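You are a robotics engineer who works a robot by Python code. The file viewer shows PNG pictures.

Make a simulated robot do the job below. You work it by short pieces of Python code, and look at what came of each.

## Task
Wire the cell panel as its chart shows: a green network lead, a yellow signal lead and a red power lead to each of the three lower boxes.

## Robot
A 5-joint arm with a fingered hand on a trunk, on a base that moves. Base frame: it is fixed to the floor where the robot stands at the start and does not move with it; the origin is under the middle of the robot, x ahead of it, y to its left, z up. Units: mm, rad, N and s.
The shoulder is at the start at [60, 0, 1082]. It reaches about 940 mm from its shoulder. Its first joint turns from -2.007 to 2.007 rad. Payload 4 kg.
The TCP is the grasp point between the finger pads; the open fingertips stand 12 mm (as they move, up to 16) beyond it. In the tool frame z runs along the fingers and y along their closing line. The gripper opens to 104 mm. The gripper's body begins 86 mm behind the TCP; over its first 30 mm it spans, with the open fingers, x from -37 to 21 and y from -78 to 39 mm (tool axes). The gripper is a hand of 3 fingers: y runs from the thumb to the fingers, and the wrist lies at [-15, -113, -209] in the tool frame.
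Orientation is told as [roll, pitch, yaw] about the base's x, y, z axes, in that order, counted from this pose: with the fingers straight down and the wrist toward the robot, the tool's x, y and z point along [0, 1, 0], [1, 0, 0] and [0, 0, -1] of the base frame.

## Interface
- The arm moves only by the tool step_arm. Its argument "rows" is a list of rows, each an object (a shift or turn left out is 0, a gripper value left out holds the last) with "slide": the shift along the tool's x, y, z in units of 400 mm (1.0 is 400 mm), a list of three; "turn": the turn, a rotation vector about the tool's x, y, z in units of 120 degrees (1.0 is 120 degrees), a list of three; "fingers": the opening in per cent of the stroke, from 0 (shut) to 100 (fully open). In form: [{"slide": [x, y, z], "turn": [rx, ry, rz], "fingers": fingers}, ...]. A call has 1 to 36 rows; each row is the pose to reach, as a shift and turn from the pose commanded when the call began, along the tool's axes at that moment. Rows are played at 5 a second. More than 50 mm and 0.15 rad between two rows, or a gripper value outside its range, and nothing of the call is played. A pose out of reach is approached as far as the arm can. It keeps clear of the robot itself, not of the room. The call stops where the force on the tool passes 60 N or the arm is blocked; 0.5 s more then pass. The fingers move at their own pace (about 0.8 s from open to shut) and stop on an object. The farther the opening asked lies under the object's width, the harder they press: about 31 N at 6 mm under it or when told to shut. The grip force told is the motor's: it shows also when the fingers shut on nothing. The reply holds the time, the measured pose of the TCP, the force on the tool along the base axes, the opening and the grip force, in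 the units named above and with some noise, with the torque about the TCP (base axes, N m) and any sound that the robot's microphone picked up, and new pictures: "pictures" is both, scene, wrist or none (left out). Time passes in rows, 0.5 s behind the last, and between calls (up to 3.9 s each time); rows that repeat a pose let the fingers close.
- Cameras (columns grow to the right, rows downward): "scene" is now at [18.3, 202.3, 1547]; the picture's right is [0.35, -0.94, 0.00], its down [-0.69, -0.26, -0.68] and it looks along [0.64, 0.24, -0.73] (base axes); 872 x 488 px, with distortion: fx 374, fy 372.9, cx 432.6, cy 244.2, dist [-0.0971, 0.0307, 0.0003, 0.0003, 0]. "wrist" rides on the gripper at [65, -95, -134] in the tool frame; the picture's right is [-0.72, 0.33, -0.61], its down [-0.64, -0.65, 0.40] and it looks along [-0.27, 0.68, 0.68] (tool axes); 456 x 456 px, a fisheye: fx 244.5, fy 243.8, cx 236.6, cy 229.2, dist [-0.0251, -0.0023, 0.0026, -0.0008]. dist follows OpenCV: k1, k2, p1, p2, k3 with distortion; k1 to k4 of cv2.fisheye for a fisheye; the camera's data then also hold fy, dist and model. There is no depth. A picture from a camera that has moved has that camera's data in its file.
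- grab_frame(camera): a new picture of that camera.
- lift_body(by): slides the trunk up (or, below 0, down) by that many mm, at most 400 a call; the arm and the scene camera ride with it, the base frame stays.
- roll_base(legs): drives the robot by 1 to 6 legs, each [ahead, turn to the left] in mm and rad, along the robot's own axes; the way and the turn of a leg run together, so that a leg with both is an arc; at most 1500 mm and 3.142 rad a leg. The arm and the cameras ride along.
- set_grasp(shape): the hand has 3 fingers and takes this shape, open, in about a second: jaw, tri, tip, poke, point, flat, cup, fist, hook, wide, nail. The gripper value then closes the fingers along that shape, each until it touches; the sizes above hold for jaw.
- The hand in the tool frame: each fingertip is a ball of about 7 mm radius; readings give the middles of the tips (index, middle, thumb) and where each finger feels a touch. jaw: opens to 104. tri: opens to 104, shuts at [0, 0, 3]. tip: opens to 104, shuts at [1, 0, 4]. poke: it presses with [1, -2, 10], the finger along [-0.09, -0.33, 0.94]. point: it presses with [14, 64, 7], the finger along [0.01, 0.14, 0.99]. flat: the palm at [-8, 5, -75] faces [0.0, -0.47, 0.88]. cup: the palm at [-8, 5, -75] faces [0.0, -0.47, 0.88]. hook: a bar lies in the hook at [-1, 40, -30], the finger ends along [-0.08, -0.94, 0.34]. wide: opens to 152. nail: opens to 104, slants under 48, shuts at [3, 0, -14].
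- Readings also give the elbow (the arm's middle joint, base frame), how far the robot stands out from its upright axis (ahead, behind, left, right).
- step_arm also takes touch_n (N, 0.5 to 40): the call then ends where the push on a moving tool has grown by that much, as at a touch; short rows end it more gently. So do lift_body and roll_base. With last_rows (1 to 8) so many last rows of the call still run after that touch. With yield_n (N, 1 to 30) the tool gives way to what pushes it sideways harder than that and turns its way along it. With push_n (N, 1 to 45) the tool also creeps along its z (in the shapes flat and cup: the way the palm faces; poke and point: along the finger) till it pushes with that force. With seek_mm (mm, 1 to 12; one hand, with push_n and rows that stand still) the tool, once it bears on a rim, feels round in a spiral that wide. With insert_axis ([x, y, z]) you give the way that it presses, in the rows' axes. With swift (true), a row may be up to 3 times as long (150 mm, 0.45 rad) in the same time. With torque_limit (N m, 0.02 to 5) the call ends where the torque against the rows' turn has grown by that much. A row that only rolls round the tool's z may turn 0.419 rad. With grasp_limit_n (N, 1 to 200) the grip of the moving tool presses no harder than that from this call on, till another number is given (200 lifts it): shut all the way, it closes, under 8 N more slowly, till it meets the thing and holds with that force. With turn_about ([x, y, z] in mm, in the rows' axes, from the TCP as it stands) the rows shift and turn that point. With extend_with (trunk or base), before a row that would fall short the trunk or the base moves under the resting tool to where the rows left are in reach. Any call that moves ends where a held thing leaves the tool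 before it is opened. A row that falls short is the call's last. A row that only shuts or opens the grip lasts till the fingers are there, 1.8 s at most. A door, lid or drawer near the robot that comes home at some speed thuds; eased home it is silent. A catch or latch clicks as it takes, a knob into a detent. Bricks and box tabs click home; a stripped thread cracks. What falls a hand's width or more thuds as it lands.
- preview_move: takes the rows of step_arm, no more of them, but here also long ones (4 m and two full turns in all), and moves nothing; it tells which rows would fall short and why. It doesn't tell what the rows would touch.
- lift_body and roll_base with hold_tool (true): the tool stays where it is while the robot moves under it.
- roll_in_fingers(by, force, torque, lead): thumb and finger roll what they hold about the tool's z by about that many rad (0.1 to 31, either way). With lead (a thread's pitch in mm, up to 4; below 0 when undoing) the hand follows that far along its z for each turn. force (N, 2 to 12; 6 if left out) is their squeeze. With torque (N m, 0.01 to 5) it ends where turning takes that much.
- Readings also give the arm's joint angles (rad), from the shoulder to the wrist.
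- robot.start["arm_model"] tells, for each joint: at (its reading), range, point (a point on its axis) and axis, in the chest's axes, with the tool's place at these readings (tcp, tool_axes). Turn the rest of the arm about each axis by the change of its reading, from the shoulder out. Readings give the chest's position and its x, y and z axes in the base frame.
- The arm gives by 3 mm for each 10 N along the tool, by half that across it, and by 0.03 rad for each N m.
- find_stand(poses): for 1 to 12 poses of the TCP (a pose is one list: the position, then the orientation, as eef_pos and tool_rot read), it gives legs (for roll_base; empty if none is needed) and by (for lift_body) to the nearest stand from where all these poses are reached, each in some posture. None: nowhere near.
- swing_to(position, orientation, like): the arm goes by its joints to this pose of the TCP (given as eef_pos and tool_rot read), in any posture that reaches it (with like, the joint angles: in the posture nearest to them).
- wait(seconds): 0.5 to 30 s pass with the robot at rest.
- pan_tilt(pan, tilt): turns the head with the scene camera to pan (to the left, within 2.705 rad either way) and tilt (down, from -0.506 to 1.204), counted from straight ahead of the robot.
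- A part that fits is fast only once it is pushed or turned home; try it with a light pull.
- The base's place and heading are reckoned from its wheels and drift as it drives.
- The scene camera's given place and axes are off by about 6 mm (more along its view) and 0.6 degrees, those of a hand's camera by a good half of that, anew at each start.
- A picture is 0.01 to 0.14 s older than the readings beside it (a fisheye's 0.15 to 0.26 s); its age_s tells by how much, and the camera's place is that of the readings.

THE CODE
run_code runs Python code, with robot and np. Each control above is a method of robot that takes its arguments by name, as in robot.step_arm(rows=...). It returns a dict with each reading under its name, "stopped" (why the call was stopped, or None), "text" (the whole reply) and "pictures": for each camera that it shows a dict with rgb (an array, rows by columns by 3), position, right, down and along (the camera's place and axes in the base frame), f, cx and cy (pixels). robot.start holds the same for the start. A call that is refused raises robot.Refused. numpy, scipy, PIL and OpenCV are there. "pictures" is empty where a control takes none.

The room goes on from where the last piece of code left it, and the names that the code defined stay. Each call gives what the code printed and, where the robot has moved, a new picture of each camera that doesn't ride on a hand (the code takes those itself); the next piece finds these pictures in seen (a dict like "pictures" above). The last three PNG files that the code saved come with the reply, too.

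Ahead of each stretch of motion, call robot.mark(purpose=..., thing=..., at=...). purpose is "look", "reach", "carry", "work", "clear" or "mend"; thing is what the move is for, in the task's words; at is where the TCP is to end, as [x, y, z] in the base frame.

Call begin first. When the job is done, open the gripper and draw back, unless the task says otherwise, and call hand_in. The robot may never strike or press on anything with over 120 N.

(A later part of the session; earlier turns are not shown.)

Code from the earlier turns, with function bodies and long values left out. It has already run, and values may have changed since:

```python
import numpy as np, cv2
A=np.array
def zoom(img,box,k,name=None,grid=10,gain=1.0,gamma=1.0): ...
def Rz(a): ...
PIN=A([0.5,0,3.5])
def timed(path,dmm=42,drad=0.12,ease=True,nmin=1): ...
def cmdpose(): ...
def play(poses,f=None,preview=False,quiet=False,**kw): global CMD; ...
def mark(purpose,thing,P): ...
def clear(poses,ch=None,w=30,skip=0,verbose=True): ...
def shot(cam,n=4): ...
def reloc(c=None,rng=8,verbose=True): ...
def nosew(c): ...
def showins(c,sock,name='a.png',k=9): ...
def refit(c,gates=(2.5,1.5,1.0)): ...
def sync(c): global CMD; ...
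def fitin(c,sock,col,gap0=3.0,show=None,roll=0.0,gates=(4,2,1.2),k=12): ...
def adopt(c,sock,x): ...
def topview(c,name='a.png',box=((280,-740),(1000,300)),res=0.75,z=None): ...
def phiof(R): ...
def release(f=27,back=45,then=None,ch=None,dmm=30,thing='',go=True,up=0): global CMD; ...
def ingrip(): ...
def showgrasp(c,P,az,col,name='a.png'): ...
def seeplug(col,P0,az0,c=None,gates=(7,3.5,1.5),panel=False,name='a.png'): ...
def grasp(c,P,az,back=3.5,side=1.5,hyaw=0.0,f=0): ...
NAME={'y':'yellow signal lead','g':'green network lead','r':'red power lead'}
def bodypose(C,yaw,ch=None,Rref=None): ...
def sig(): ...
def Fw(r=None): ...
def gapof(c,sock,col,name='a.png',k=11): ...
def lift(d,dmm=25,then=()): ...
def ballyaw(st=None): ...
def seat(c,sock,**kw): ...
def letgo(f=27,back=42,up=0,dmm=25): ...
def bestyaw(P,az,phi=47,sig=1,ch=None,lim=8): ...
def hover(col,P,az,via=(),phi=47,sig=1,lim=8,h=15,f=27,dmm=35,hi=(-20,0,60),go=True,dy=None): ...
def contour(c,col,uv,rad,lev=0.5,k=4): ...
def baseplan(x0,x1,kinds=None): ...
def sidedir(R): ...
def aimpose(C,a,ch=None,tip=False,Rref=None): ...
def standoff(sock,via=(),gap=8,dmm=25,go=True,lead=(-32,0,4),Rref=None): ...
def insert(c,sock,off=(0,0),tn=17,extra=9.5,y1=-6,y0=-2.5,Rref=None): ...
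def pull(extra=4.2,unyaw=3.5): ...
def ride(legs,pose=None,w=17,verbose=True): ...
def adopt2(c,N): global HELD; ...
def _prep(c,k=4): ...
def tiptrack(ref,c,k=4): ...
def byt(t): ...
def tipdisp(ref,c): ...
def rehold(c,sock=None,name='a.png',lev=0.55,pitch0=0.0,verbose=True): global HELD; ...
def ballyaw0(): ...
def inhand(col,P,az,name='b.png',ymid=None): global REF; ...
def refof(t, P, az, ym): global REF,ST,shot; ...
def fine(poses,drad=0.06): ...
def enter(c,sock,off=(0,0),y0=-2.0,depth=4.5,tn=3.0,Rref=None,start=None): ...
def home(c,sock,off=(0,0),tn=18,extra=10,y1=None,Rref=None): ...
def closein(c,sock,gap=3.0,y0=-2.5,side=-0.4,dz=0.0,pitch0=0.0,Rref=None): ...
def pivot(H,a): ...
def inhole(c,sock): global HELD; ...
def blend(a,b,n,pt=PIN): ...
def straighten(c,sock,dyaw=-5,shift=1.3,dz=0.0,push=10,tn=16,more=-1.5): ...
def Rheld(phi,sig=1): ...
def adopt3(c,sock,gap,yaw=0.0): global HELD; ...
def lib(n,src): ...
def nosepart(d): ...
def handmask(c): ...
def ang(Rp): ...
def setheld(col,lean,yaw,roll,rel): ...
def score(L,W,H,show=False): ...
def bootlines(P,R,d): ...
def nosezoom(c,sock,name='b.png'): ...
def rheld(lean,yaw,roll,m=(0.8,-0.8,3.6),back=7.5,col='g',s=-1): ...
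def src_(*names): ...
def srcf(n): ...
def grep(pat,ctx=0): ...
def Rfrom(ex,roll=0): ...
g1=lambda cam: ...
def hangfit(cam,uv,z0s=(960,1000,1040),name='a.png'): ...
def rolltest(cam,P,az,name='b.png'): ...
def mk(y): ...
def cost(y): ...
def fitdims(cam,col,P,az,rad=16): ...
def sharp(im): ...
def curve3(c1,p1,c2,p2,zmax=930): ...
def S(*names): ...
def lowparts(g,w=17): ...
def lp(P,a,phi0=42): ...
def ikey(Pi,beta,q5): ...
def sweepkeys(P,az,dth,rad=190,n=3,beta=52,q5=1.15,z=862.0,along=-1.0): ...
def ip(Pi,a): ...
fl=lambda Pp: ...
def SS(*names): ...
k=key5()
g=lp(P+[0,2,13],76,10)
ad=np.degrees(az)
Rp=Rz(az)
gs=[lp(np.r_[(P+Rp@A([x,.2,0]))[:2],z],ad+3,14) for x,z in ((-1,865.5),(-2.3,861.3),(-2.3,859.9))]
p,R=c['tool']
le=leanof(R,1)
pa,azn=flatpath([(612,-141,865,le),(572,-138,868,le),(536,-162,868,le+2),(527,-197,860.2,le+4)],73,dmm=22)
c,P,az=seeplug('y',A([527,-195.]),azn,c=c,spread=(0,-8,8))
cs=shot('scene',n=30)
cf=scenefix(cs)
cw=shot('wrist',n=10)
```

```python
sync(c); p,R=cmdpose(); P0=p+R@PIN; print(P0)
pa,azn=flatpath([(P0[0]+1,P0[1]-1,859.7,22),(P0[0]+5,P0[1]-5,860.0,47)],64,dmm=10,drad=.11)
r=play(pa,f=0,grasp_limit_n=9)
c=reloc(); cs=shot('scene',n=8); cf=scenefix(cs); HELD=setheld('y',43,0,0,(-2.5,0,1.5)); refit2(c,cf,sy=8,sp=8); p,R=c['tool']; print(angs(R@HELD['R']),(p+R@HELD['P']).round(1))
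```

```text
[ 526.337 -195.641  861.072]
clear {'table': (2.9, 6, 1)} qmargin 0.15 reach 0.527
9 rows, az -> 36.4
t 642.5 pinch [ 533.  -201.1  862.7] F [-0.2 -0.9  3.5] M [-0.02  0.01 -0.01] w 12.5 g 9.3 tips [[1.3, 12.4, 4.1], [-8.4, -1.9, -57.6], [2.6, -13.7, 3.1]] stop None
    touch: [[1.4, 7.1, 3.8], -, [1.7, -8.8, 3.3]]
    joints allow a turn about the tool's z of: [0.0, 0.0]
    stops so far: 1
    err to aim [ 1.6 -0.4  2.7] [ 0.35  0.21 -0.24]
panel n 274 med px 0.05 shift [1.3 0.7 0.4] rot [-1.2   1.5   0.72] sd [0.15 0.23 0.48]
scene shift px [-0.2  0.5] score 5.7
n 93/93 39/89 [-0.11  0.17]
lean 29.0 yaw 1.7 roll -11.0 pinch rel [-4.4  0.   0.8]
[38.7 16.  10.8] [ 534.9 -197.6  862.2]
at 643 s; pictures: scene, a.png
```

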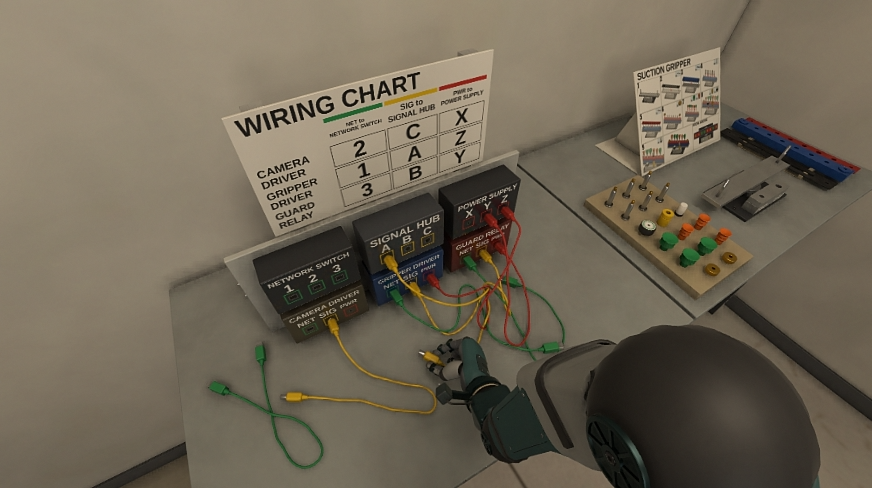

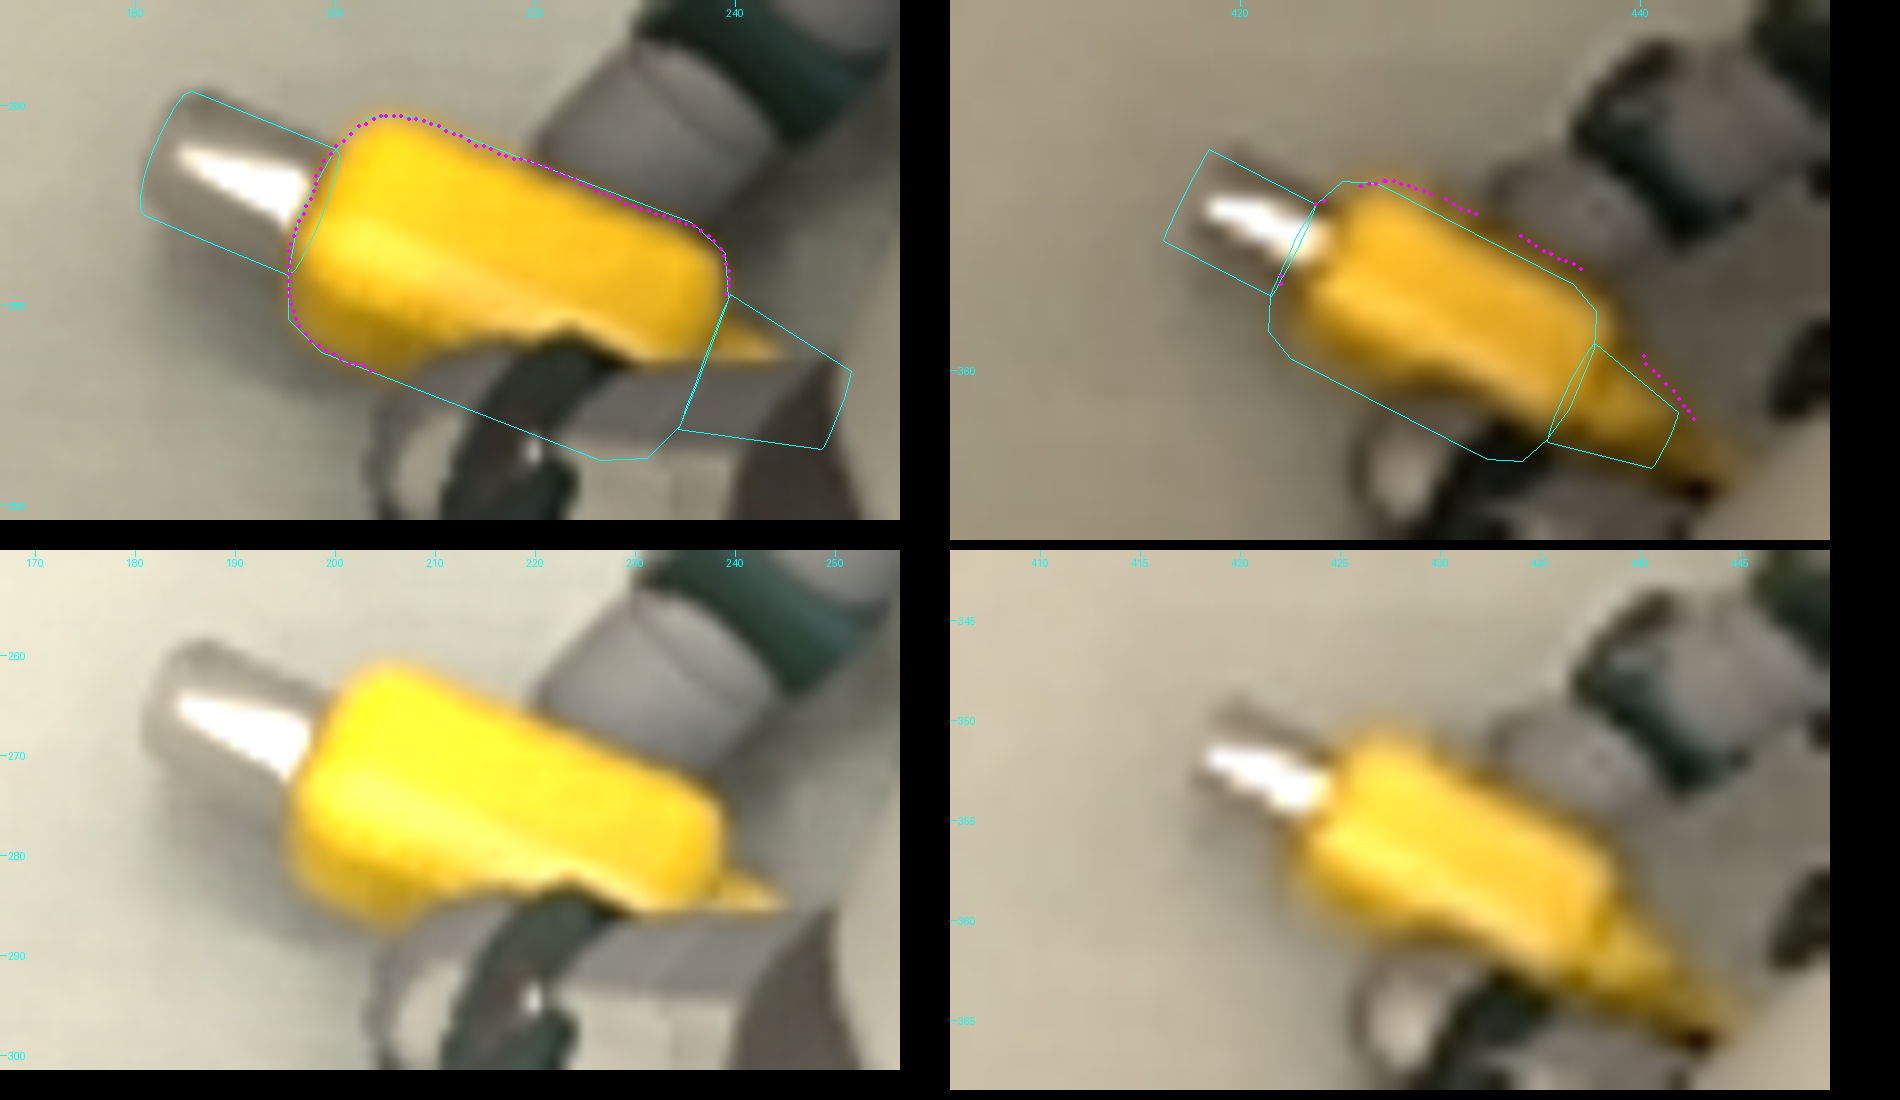

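```python
p,R=cmdpose(); r=play([(p+[0,0,-.3],R),(p+[0,0,-.6],R),(p+[0,0,-.6],R)],f=0,grasp_limit_n=3.5)
c=reloc(); cs=shot('scene',n=8); cf=scenefix(cs); HELD=setheld('y',40,1,0,(-3.5,0,1.5)); refit2(c,cf,sy=8,sp=8); p,R=c['tool']; print(angs(R@HELD['R']),(p+R@HELD['P']).round(1))
```

```text
t 643.7 pinch [ 531.8 -200.3  858.3] F [-0.7  0.1 -1.2] M [-0.    0.04 -0.01] w 9.6 g 3.7 tips [[1.2, 11.4, 4.0], [-9.4, -4.2, -55.7], [1.5, -13.2, 3.1]] stop None
    touch: [[0.9, 6.5, 4.3], -, [1.1, -8.7, 2.9]]
    joints allow a turn about the tool's z of: [0.0, 0.0]
    stops so far: 1
    err to aim [2.2 1.3 0.1] [ 0.25  0.14 -0.12]
panel n 275 med px 0.05 shift [1.2 1.  2.1] rot [ 0.05  0.2  -0.77] sd [0.15 0.23 0.49]
scene shift px [ 1.1 -0.2] score 7.1
n 98/98 86/99 [-0.18  0.19]
lean 45.7 yaw 4.6 roll -4.1 pinch rel [-4.5 -0.3  0.9]
[40.7  1.   4.4] [ 535.2 -197.1  858.4]
at 644 s; pictures: scene, a.png
```

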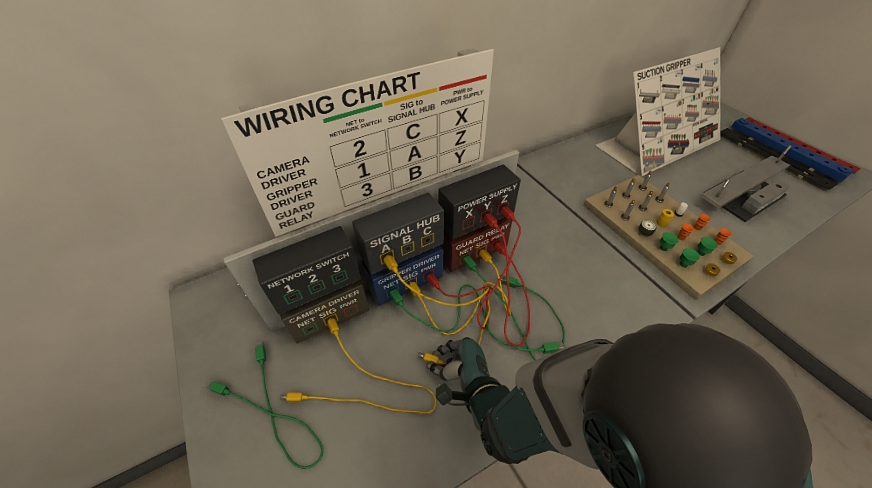

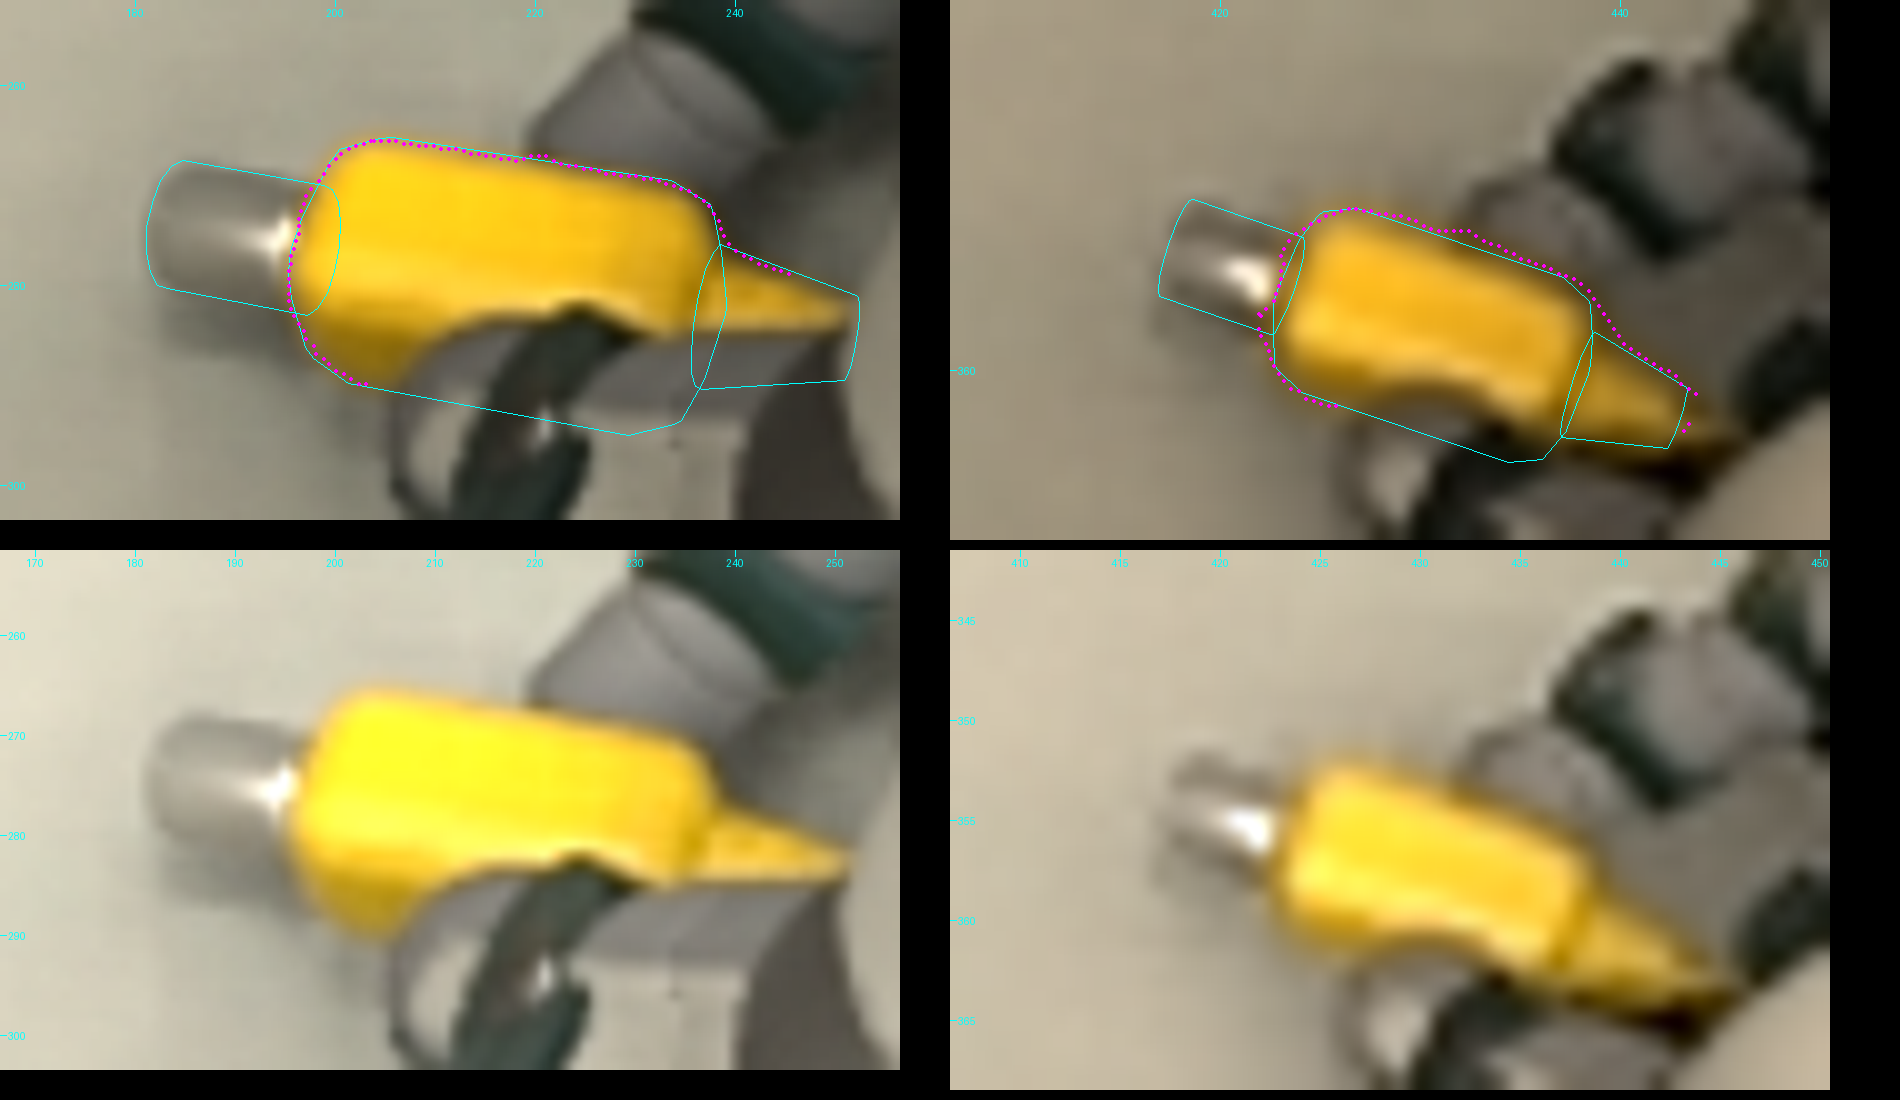

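```python
p,R=cmdpose(); r=play([(p+[0,0,.5],R)]*2,f=0,grasp_limit_n=200)
c=reloc(); cs=shot('scene',n=8); cf=scenefix(cs); refit2(c,cf,sy=4,sp=4); p,R=c['tool']; print(angs(R@HELD['R']),(p+R@HELD['P']).round(1))
```

```text
t 644.7 pinch [ 531.5 -201.4  861.7] F [1.  0.5 0.5] M [-0.01 -0.03  0.01] w 6.7 g 30.9 tips [[0.8, 10.3, 4.3], [-7.6, -3.3, -58.1], [1.1, -9.9, 2.5]] stop None
    touch: [[0.7, 8.0, 4.0], -, [1.6, -7.7, 2.5]]
    joints allow a turn about the tool's z of: [0.0, 0.0]
    stops so far: 1
    err to aim [1.7 0.4 1.4] [ 0.25  0.14 -0.12]
panel n 273 med px 0.05 shift [ 1.2  0.9 -1. ] rot [-0.11  0.11 -0.04] sd [0.15 0.25 0.51]
scene shift px [ 0.7 -0.2] score 7.0
n 92/93 84/100 [-0.12  0.11]
lean 44.5 yaw 4.9 roll -8.1 pinch rel [-4.1  0.4  0.8]
[41.1  2.3  8.3] [ 535.7 -197.7  859.1]
at 645 s; pictures: scene, a.png
```

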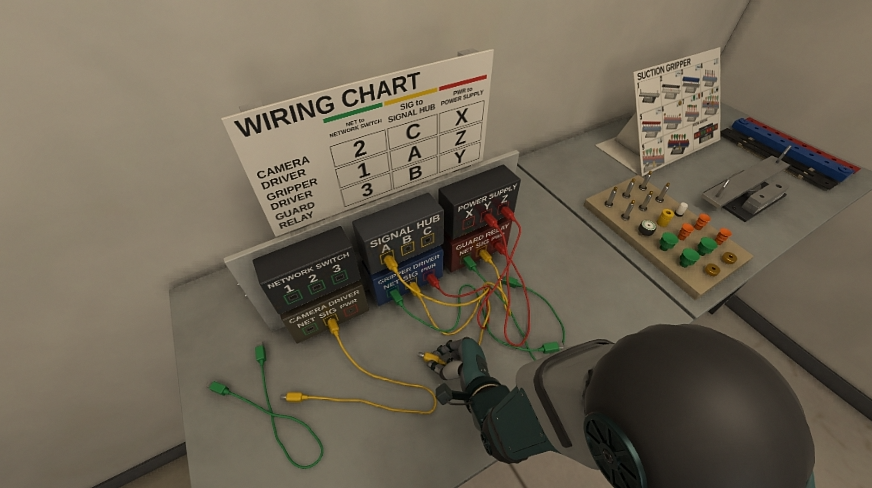

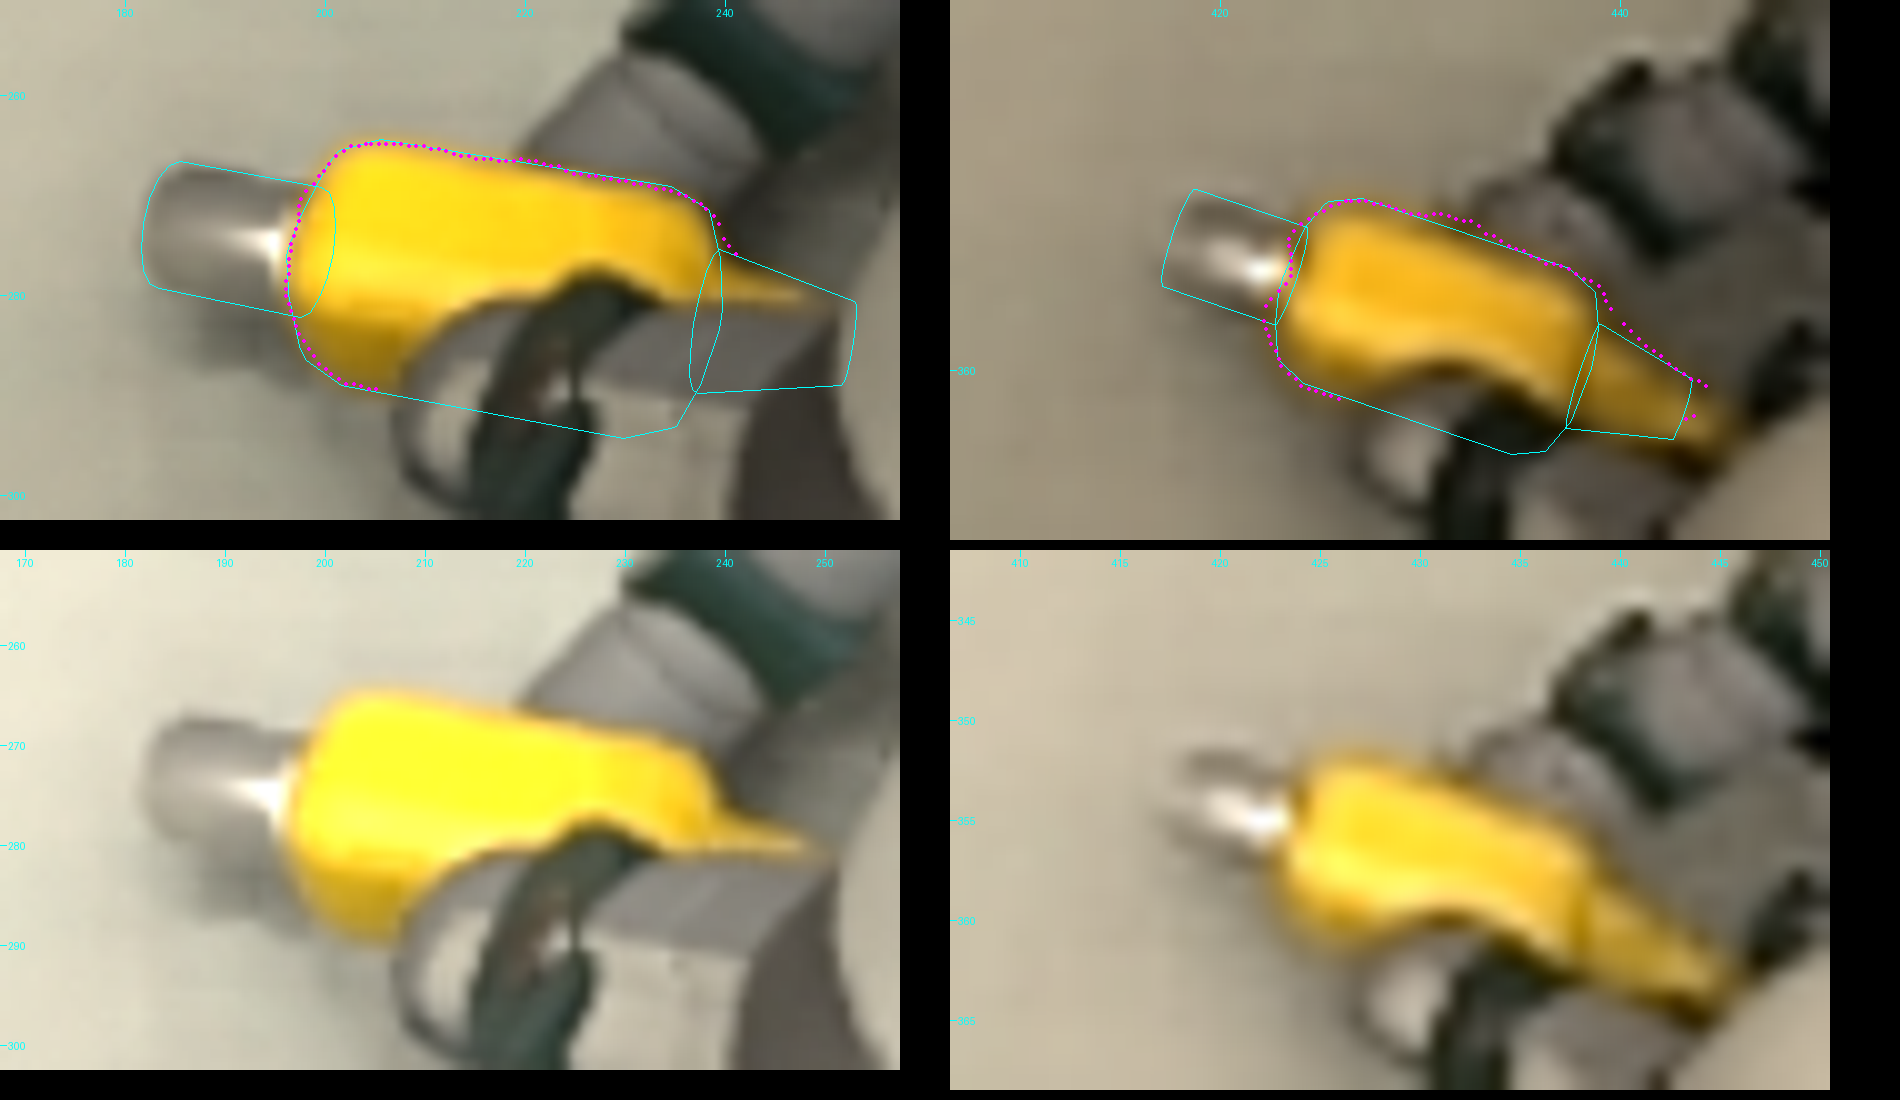

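```python
sync(c); k=key5(); print(k.round(2))
keys=[k+[-1,-2,16,0,0],(528,-225,950,40,1.3),(560,-240,1022,48,1.7)]
pa=tosock('B',keys,gap=7,yaw=-1,lead=(-36,-3,10),dmm=28,go=False)
mark('carry',NAME['y'],pa[-1][0]); r=play(pa,f=0)
c=see2('B',n=12,sy=2.5,sp=3); print(Fw()); zoom(c['cf'],(350,220,560,380),7,'b.png',20,gain=1.5)
```

```text
[ 532.44 -200.22  859.84   33.38    1.06]
clear {'table': (11.7, 0, 0), 'boxes': (24.7, 12, 1)} qmargin 0.13 reach 0.715
13 rows; roll 51.6 [ 653.41 -236.52 1008.08   59.89    1.99]
t 647.7 pinch [ 653.5 -237.7 1010.2] F [ 0.2 -0.4 -1.4] M [ 0.   -0.04  0.04] w 6.6 g 30.9 tips [[0.8, 10.3, 4.3], [-7.6, -3.3, -58.1], [1.1, -9.9, 2.5]] stop None
    touch: [[1.1, 8.0, 3.9], -, [1.6, -8.1, 2.6]]
    joints allow a turn about the tool's z of: [0.0, 0.0]
    stops so far: 1
    err to aim [ 0.1 -1.2  2.1] [-0.18 -0.33 -0.1 ]
scene shift px [-0.1 -0.2] score 5.6
n 93/257 47/176 [-0.33  0.18]
B nose [-5.4 -0.3  0.8] yaw,pitch,roll [ 0.2 -1.1 51.6] | lean 45.5 yaw 4.9 roll -8.1 pinch rel [-4.3  0.4  0.6]
[ 0.178 -0.41  -1.4  ]
at 648 s; pictures: scene, a.png, b.png
```

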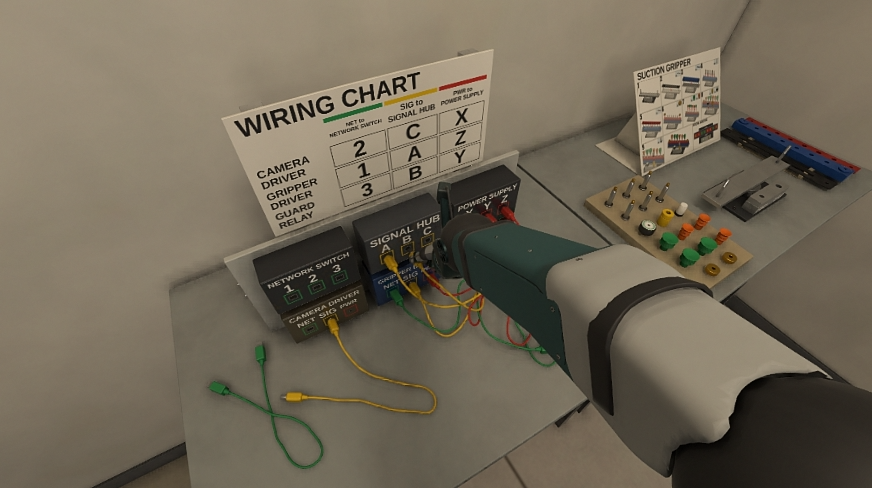

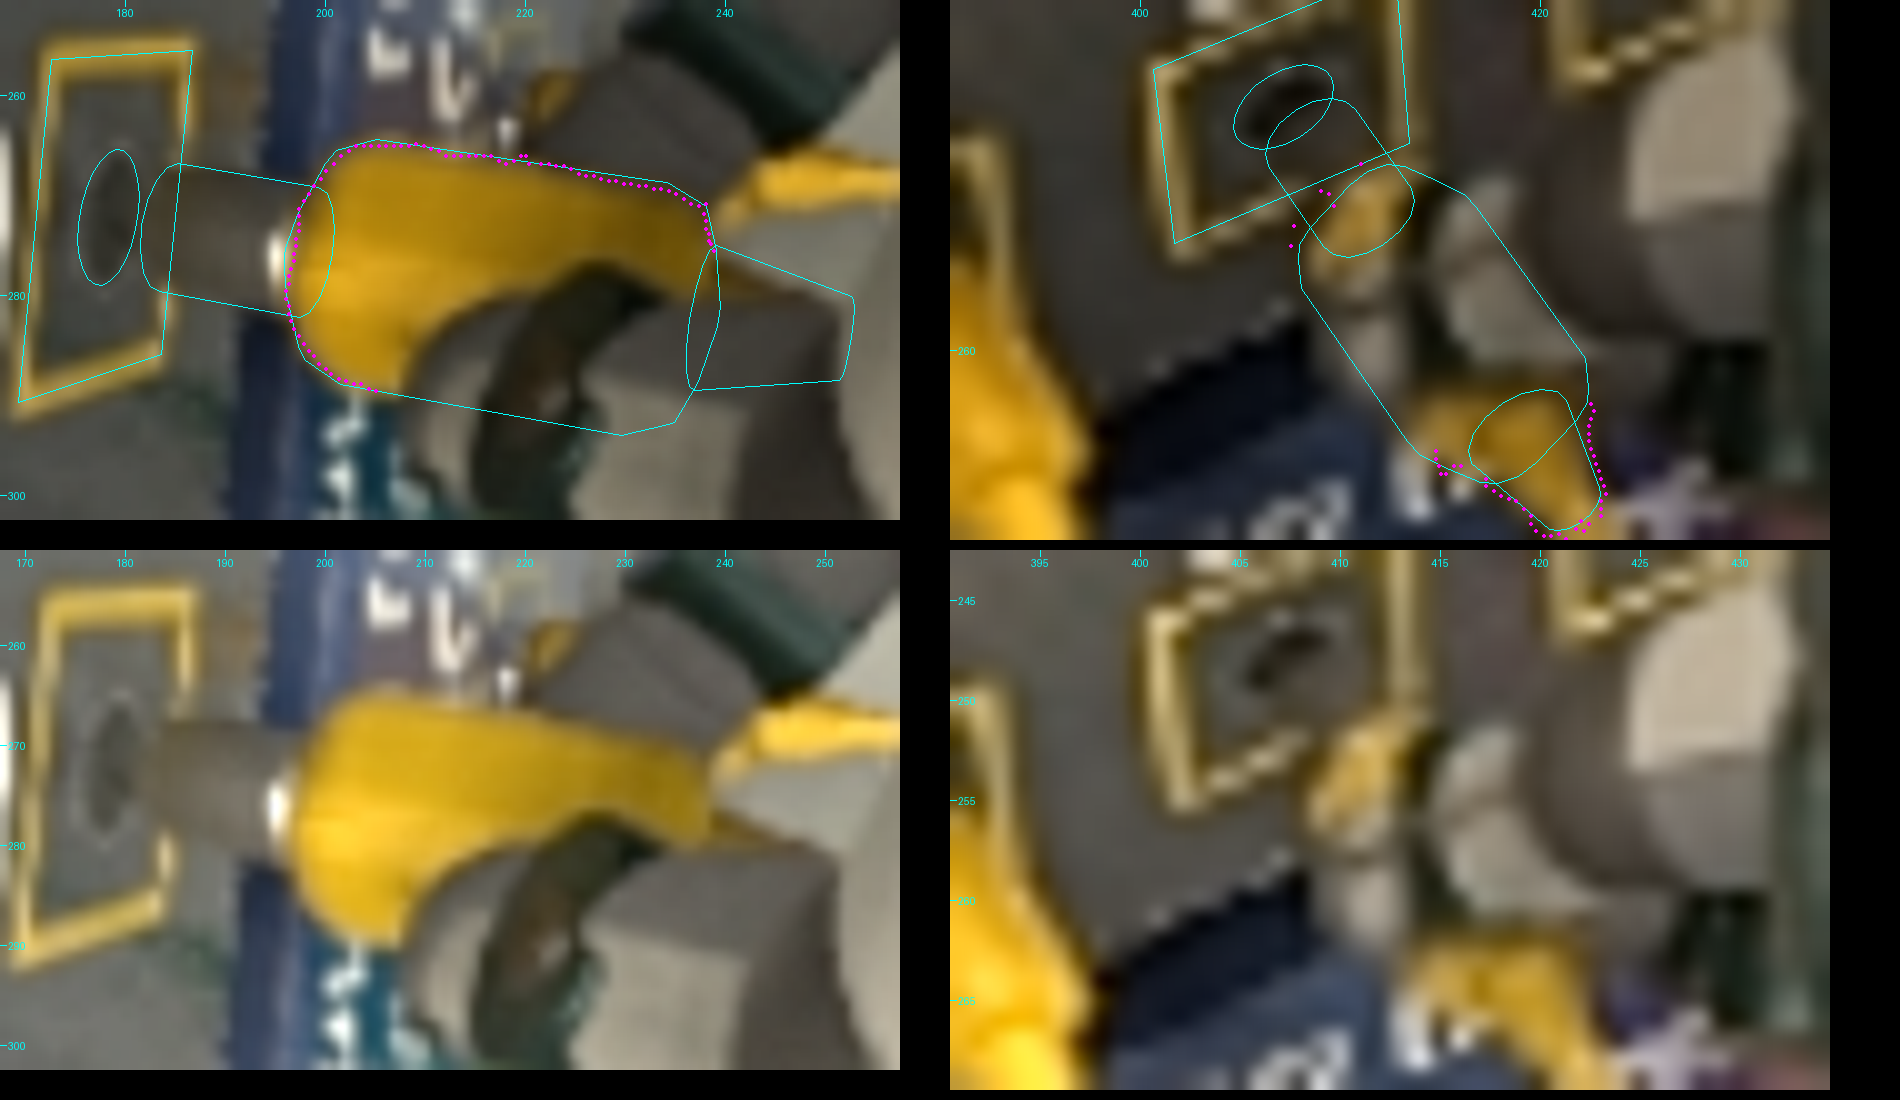

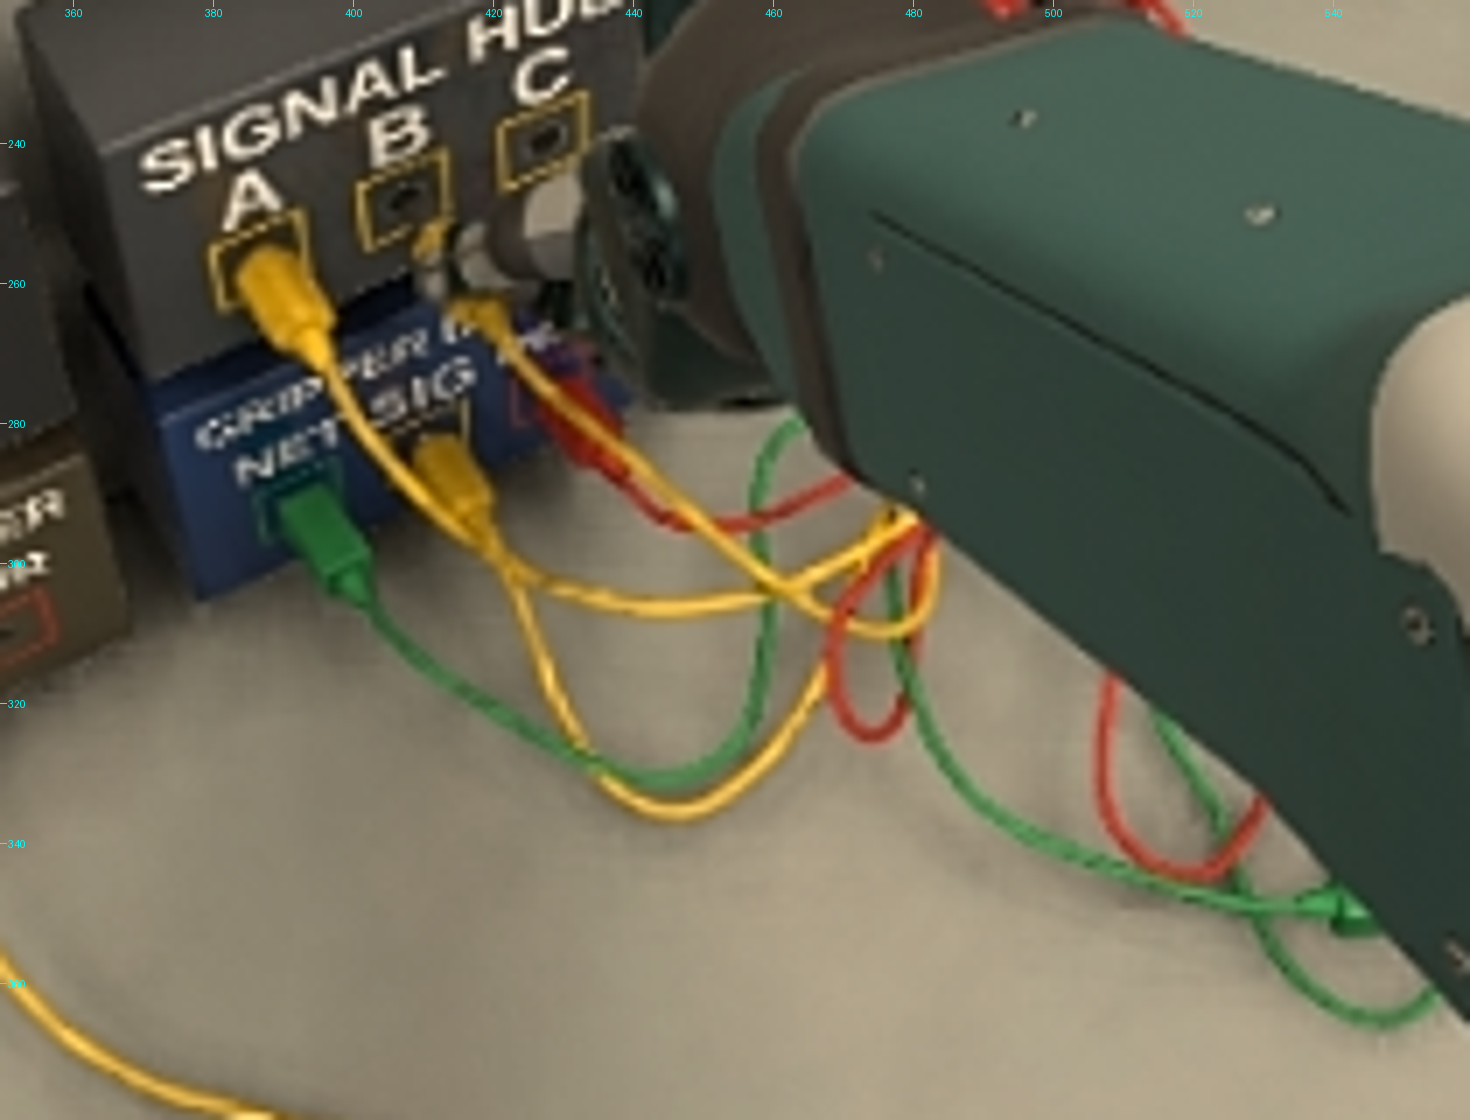

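```python
lib(66,'''
def ringlook(c,sock,name='b.png'):
    cw=shot('wrist',n=16); cs=shot('scene',n=24); cf=scenefix(cs,sock,verbose=False); a=np.round(proj(c['fix'],SOCK[sock])); b=np.round(proj(cf,SOCK[sock]))
    O=Image.new('RGB',(1900,940)); O.paste(zoom(cw,(a[0]-14,a[1]-18,a[0]+22,a[1]+18),26,None,5,gain=2.6,gamma=1.0),(0,0)); O.paste(zoom(cf,(b[0]-9,b[1]-8,b[0]+9,b[1]+10),52,None,2,gain=3.2,gamma=1.0),(950,0)); O.save(name)
    E=A([[0,0,0],[1,0,0],[0,1,0],[0,0,1]])
    for cam in (c['fix'],cf): q=proj(cam,SOCK[sock]+E); print(q[0].round(2),'per mm u,v,z',(q[1:]-q[0]).round(2).tolist())
def feed(c,dv,dz,L,tn=4.5,back=0.0):
    st=[(-back,dv*.4,dz*.4,0),(-back*.8,dv,dz,0)] if back else [(.25,dv*.7,dz*.7,0),(.7,dv,dz,0)]
    return nudge(c,st+[(x,dv,dz,0) for x in np.arange(.2 if back else 1.6,L,.95)],tn=tn,hold=0)
''')
r=square(c,'B',gap=2.0,yaw=-1.0,pitch=-.9,off=(-.1,-.9))
c=see2('B',n=12,sy=2,sp=2.5,starts=(0,)); print(Fw()); ringlook(c,'B')
```

```text
clear {'boxes': (19.8, 0, 1)} qmargin 0.69 reach 0.716
1 rows; roll 52.3 hand turns [ 0.8 -0.2 -1.2]
t 648.9 pinch [ 658.  -236.6 1007.1] F [ 0.3 -0.5  0.2] M [ 0.   -0.01 -0.02] w 6.6 g 30.5 tips [[0.8, 10.3, 4.3], [-7.6, -3.3, -58.1], [1.1, -9.9, 2.5]] stop None
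    touch: [[0.5, 7.3, 3.7], -, [1.7, -7.9, 2.0]]
    joints allow a turn about the tool's z of: [0.0, 0.0]
    stops so far: 1
    err to aim [-0.2 -0.3 -0. ] [-0.15 -0.08  0.29]
scene shift px [0.5 0.1] score 5.6
n 90/238 52/212 [-0.37  0.08]
B nose [-3.3 -0.7 -0.9] yaw,pitch,roll [-1.1 -0.8 54.9] | lean 45.2 yaw 4.7 roll -10.9 pinch rel [-4.2 -0.2  0.1]
[ 0.33  -0.539  0.2  ]
[179.58 273.43] per mm u,v,z [[-1.18, -0.21], [-0.1, 1.3], [-0.58, 0.13]]
[407.16 247.82] per mm u,v,z [[-0.24, -0.34], [-0.47, 0.2], [-0.03, -0.35]]
at 649 s; pictures: scene, a.png, b.png
```

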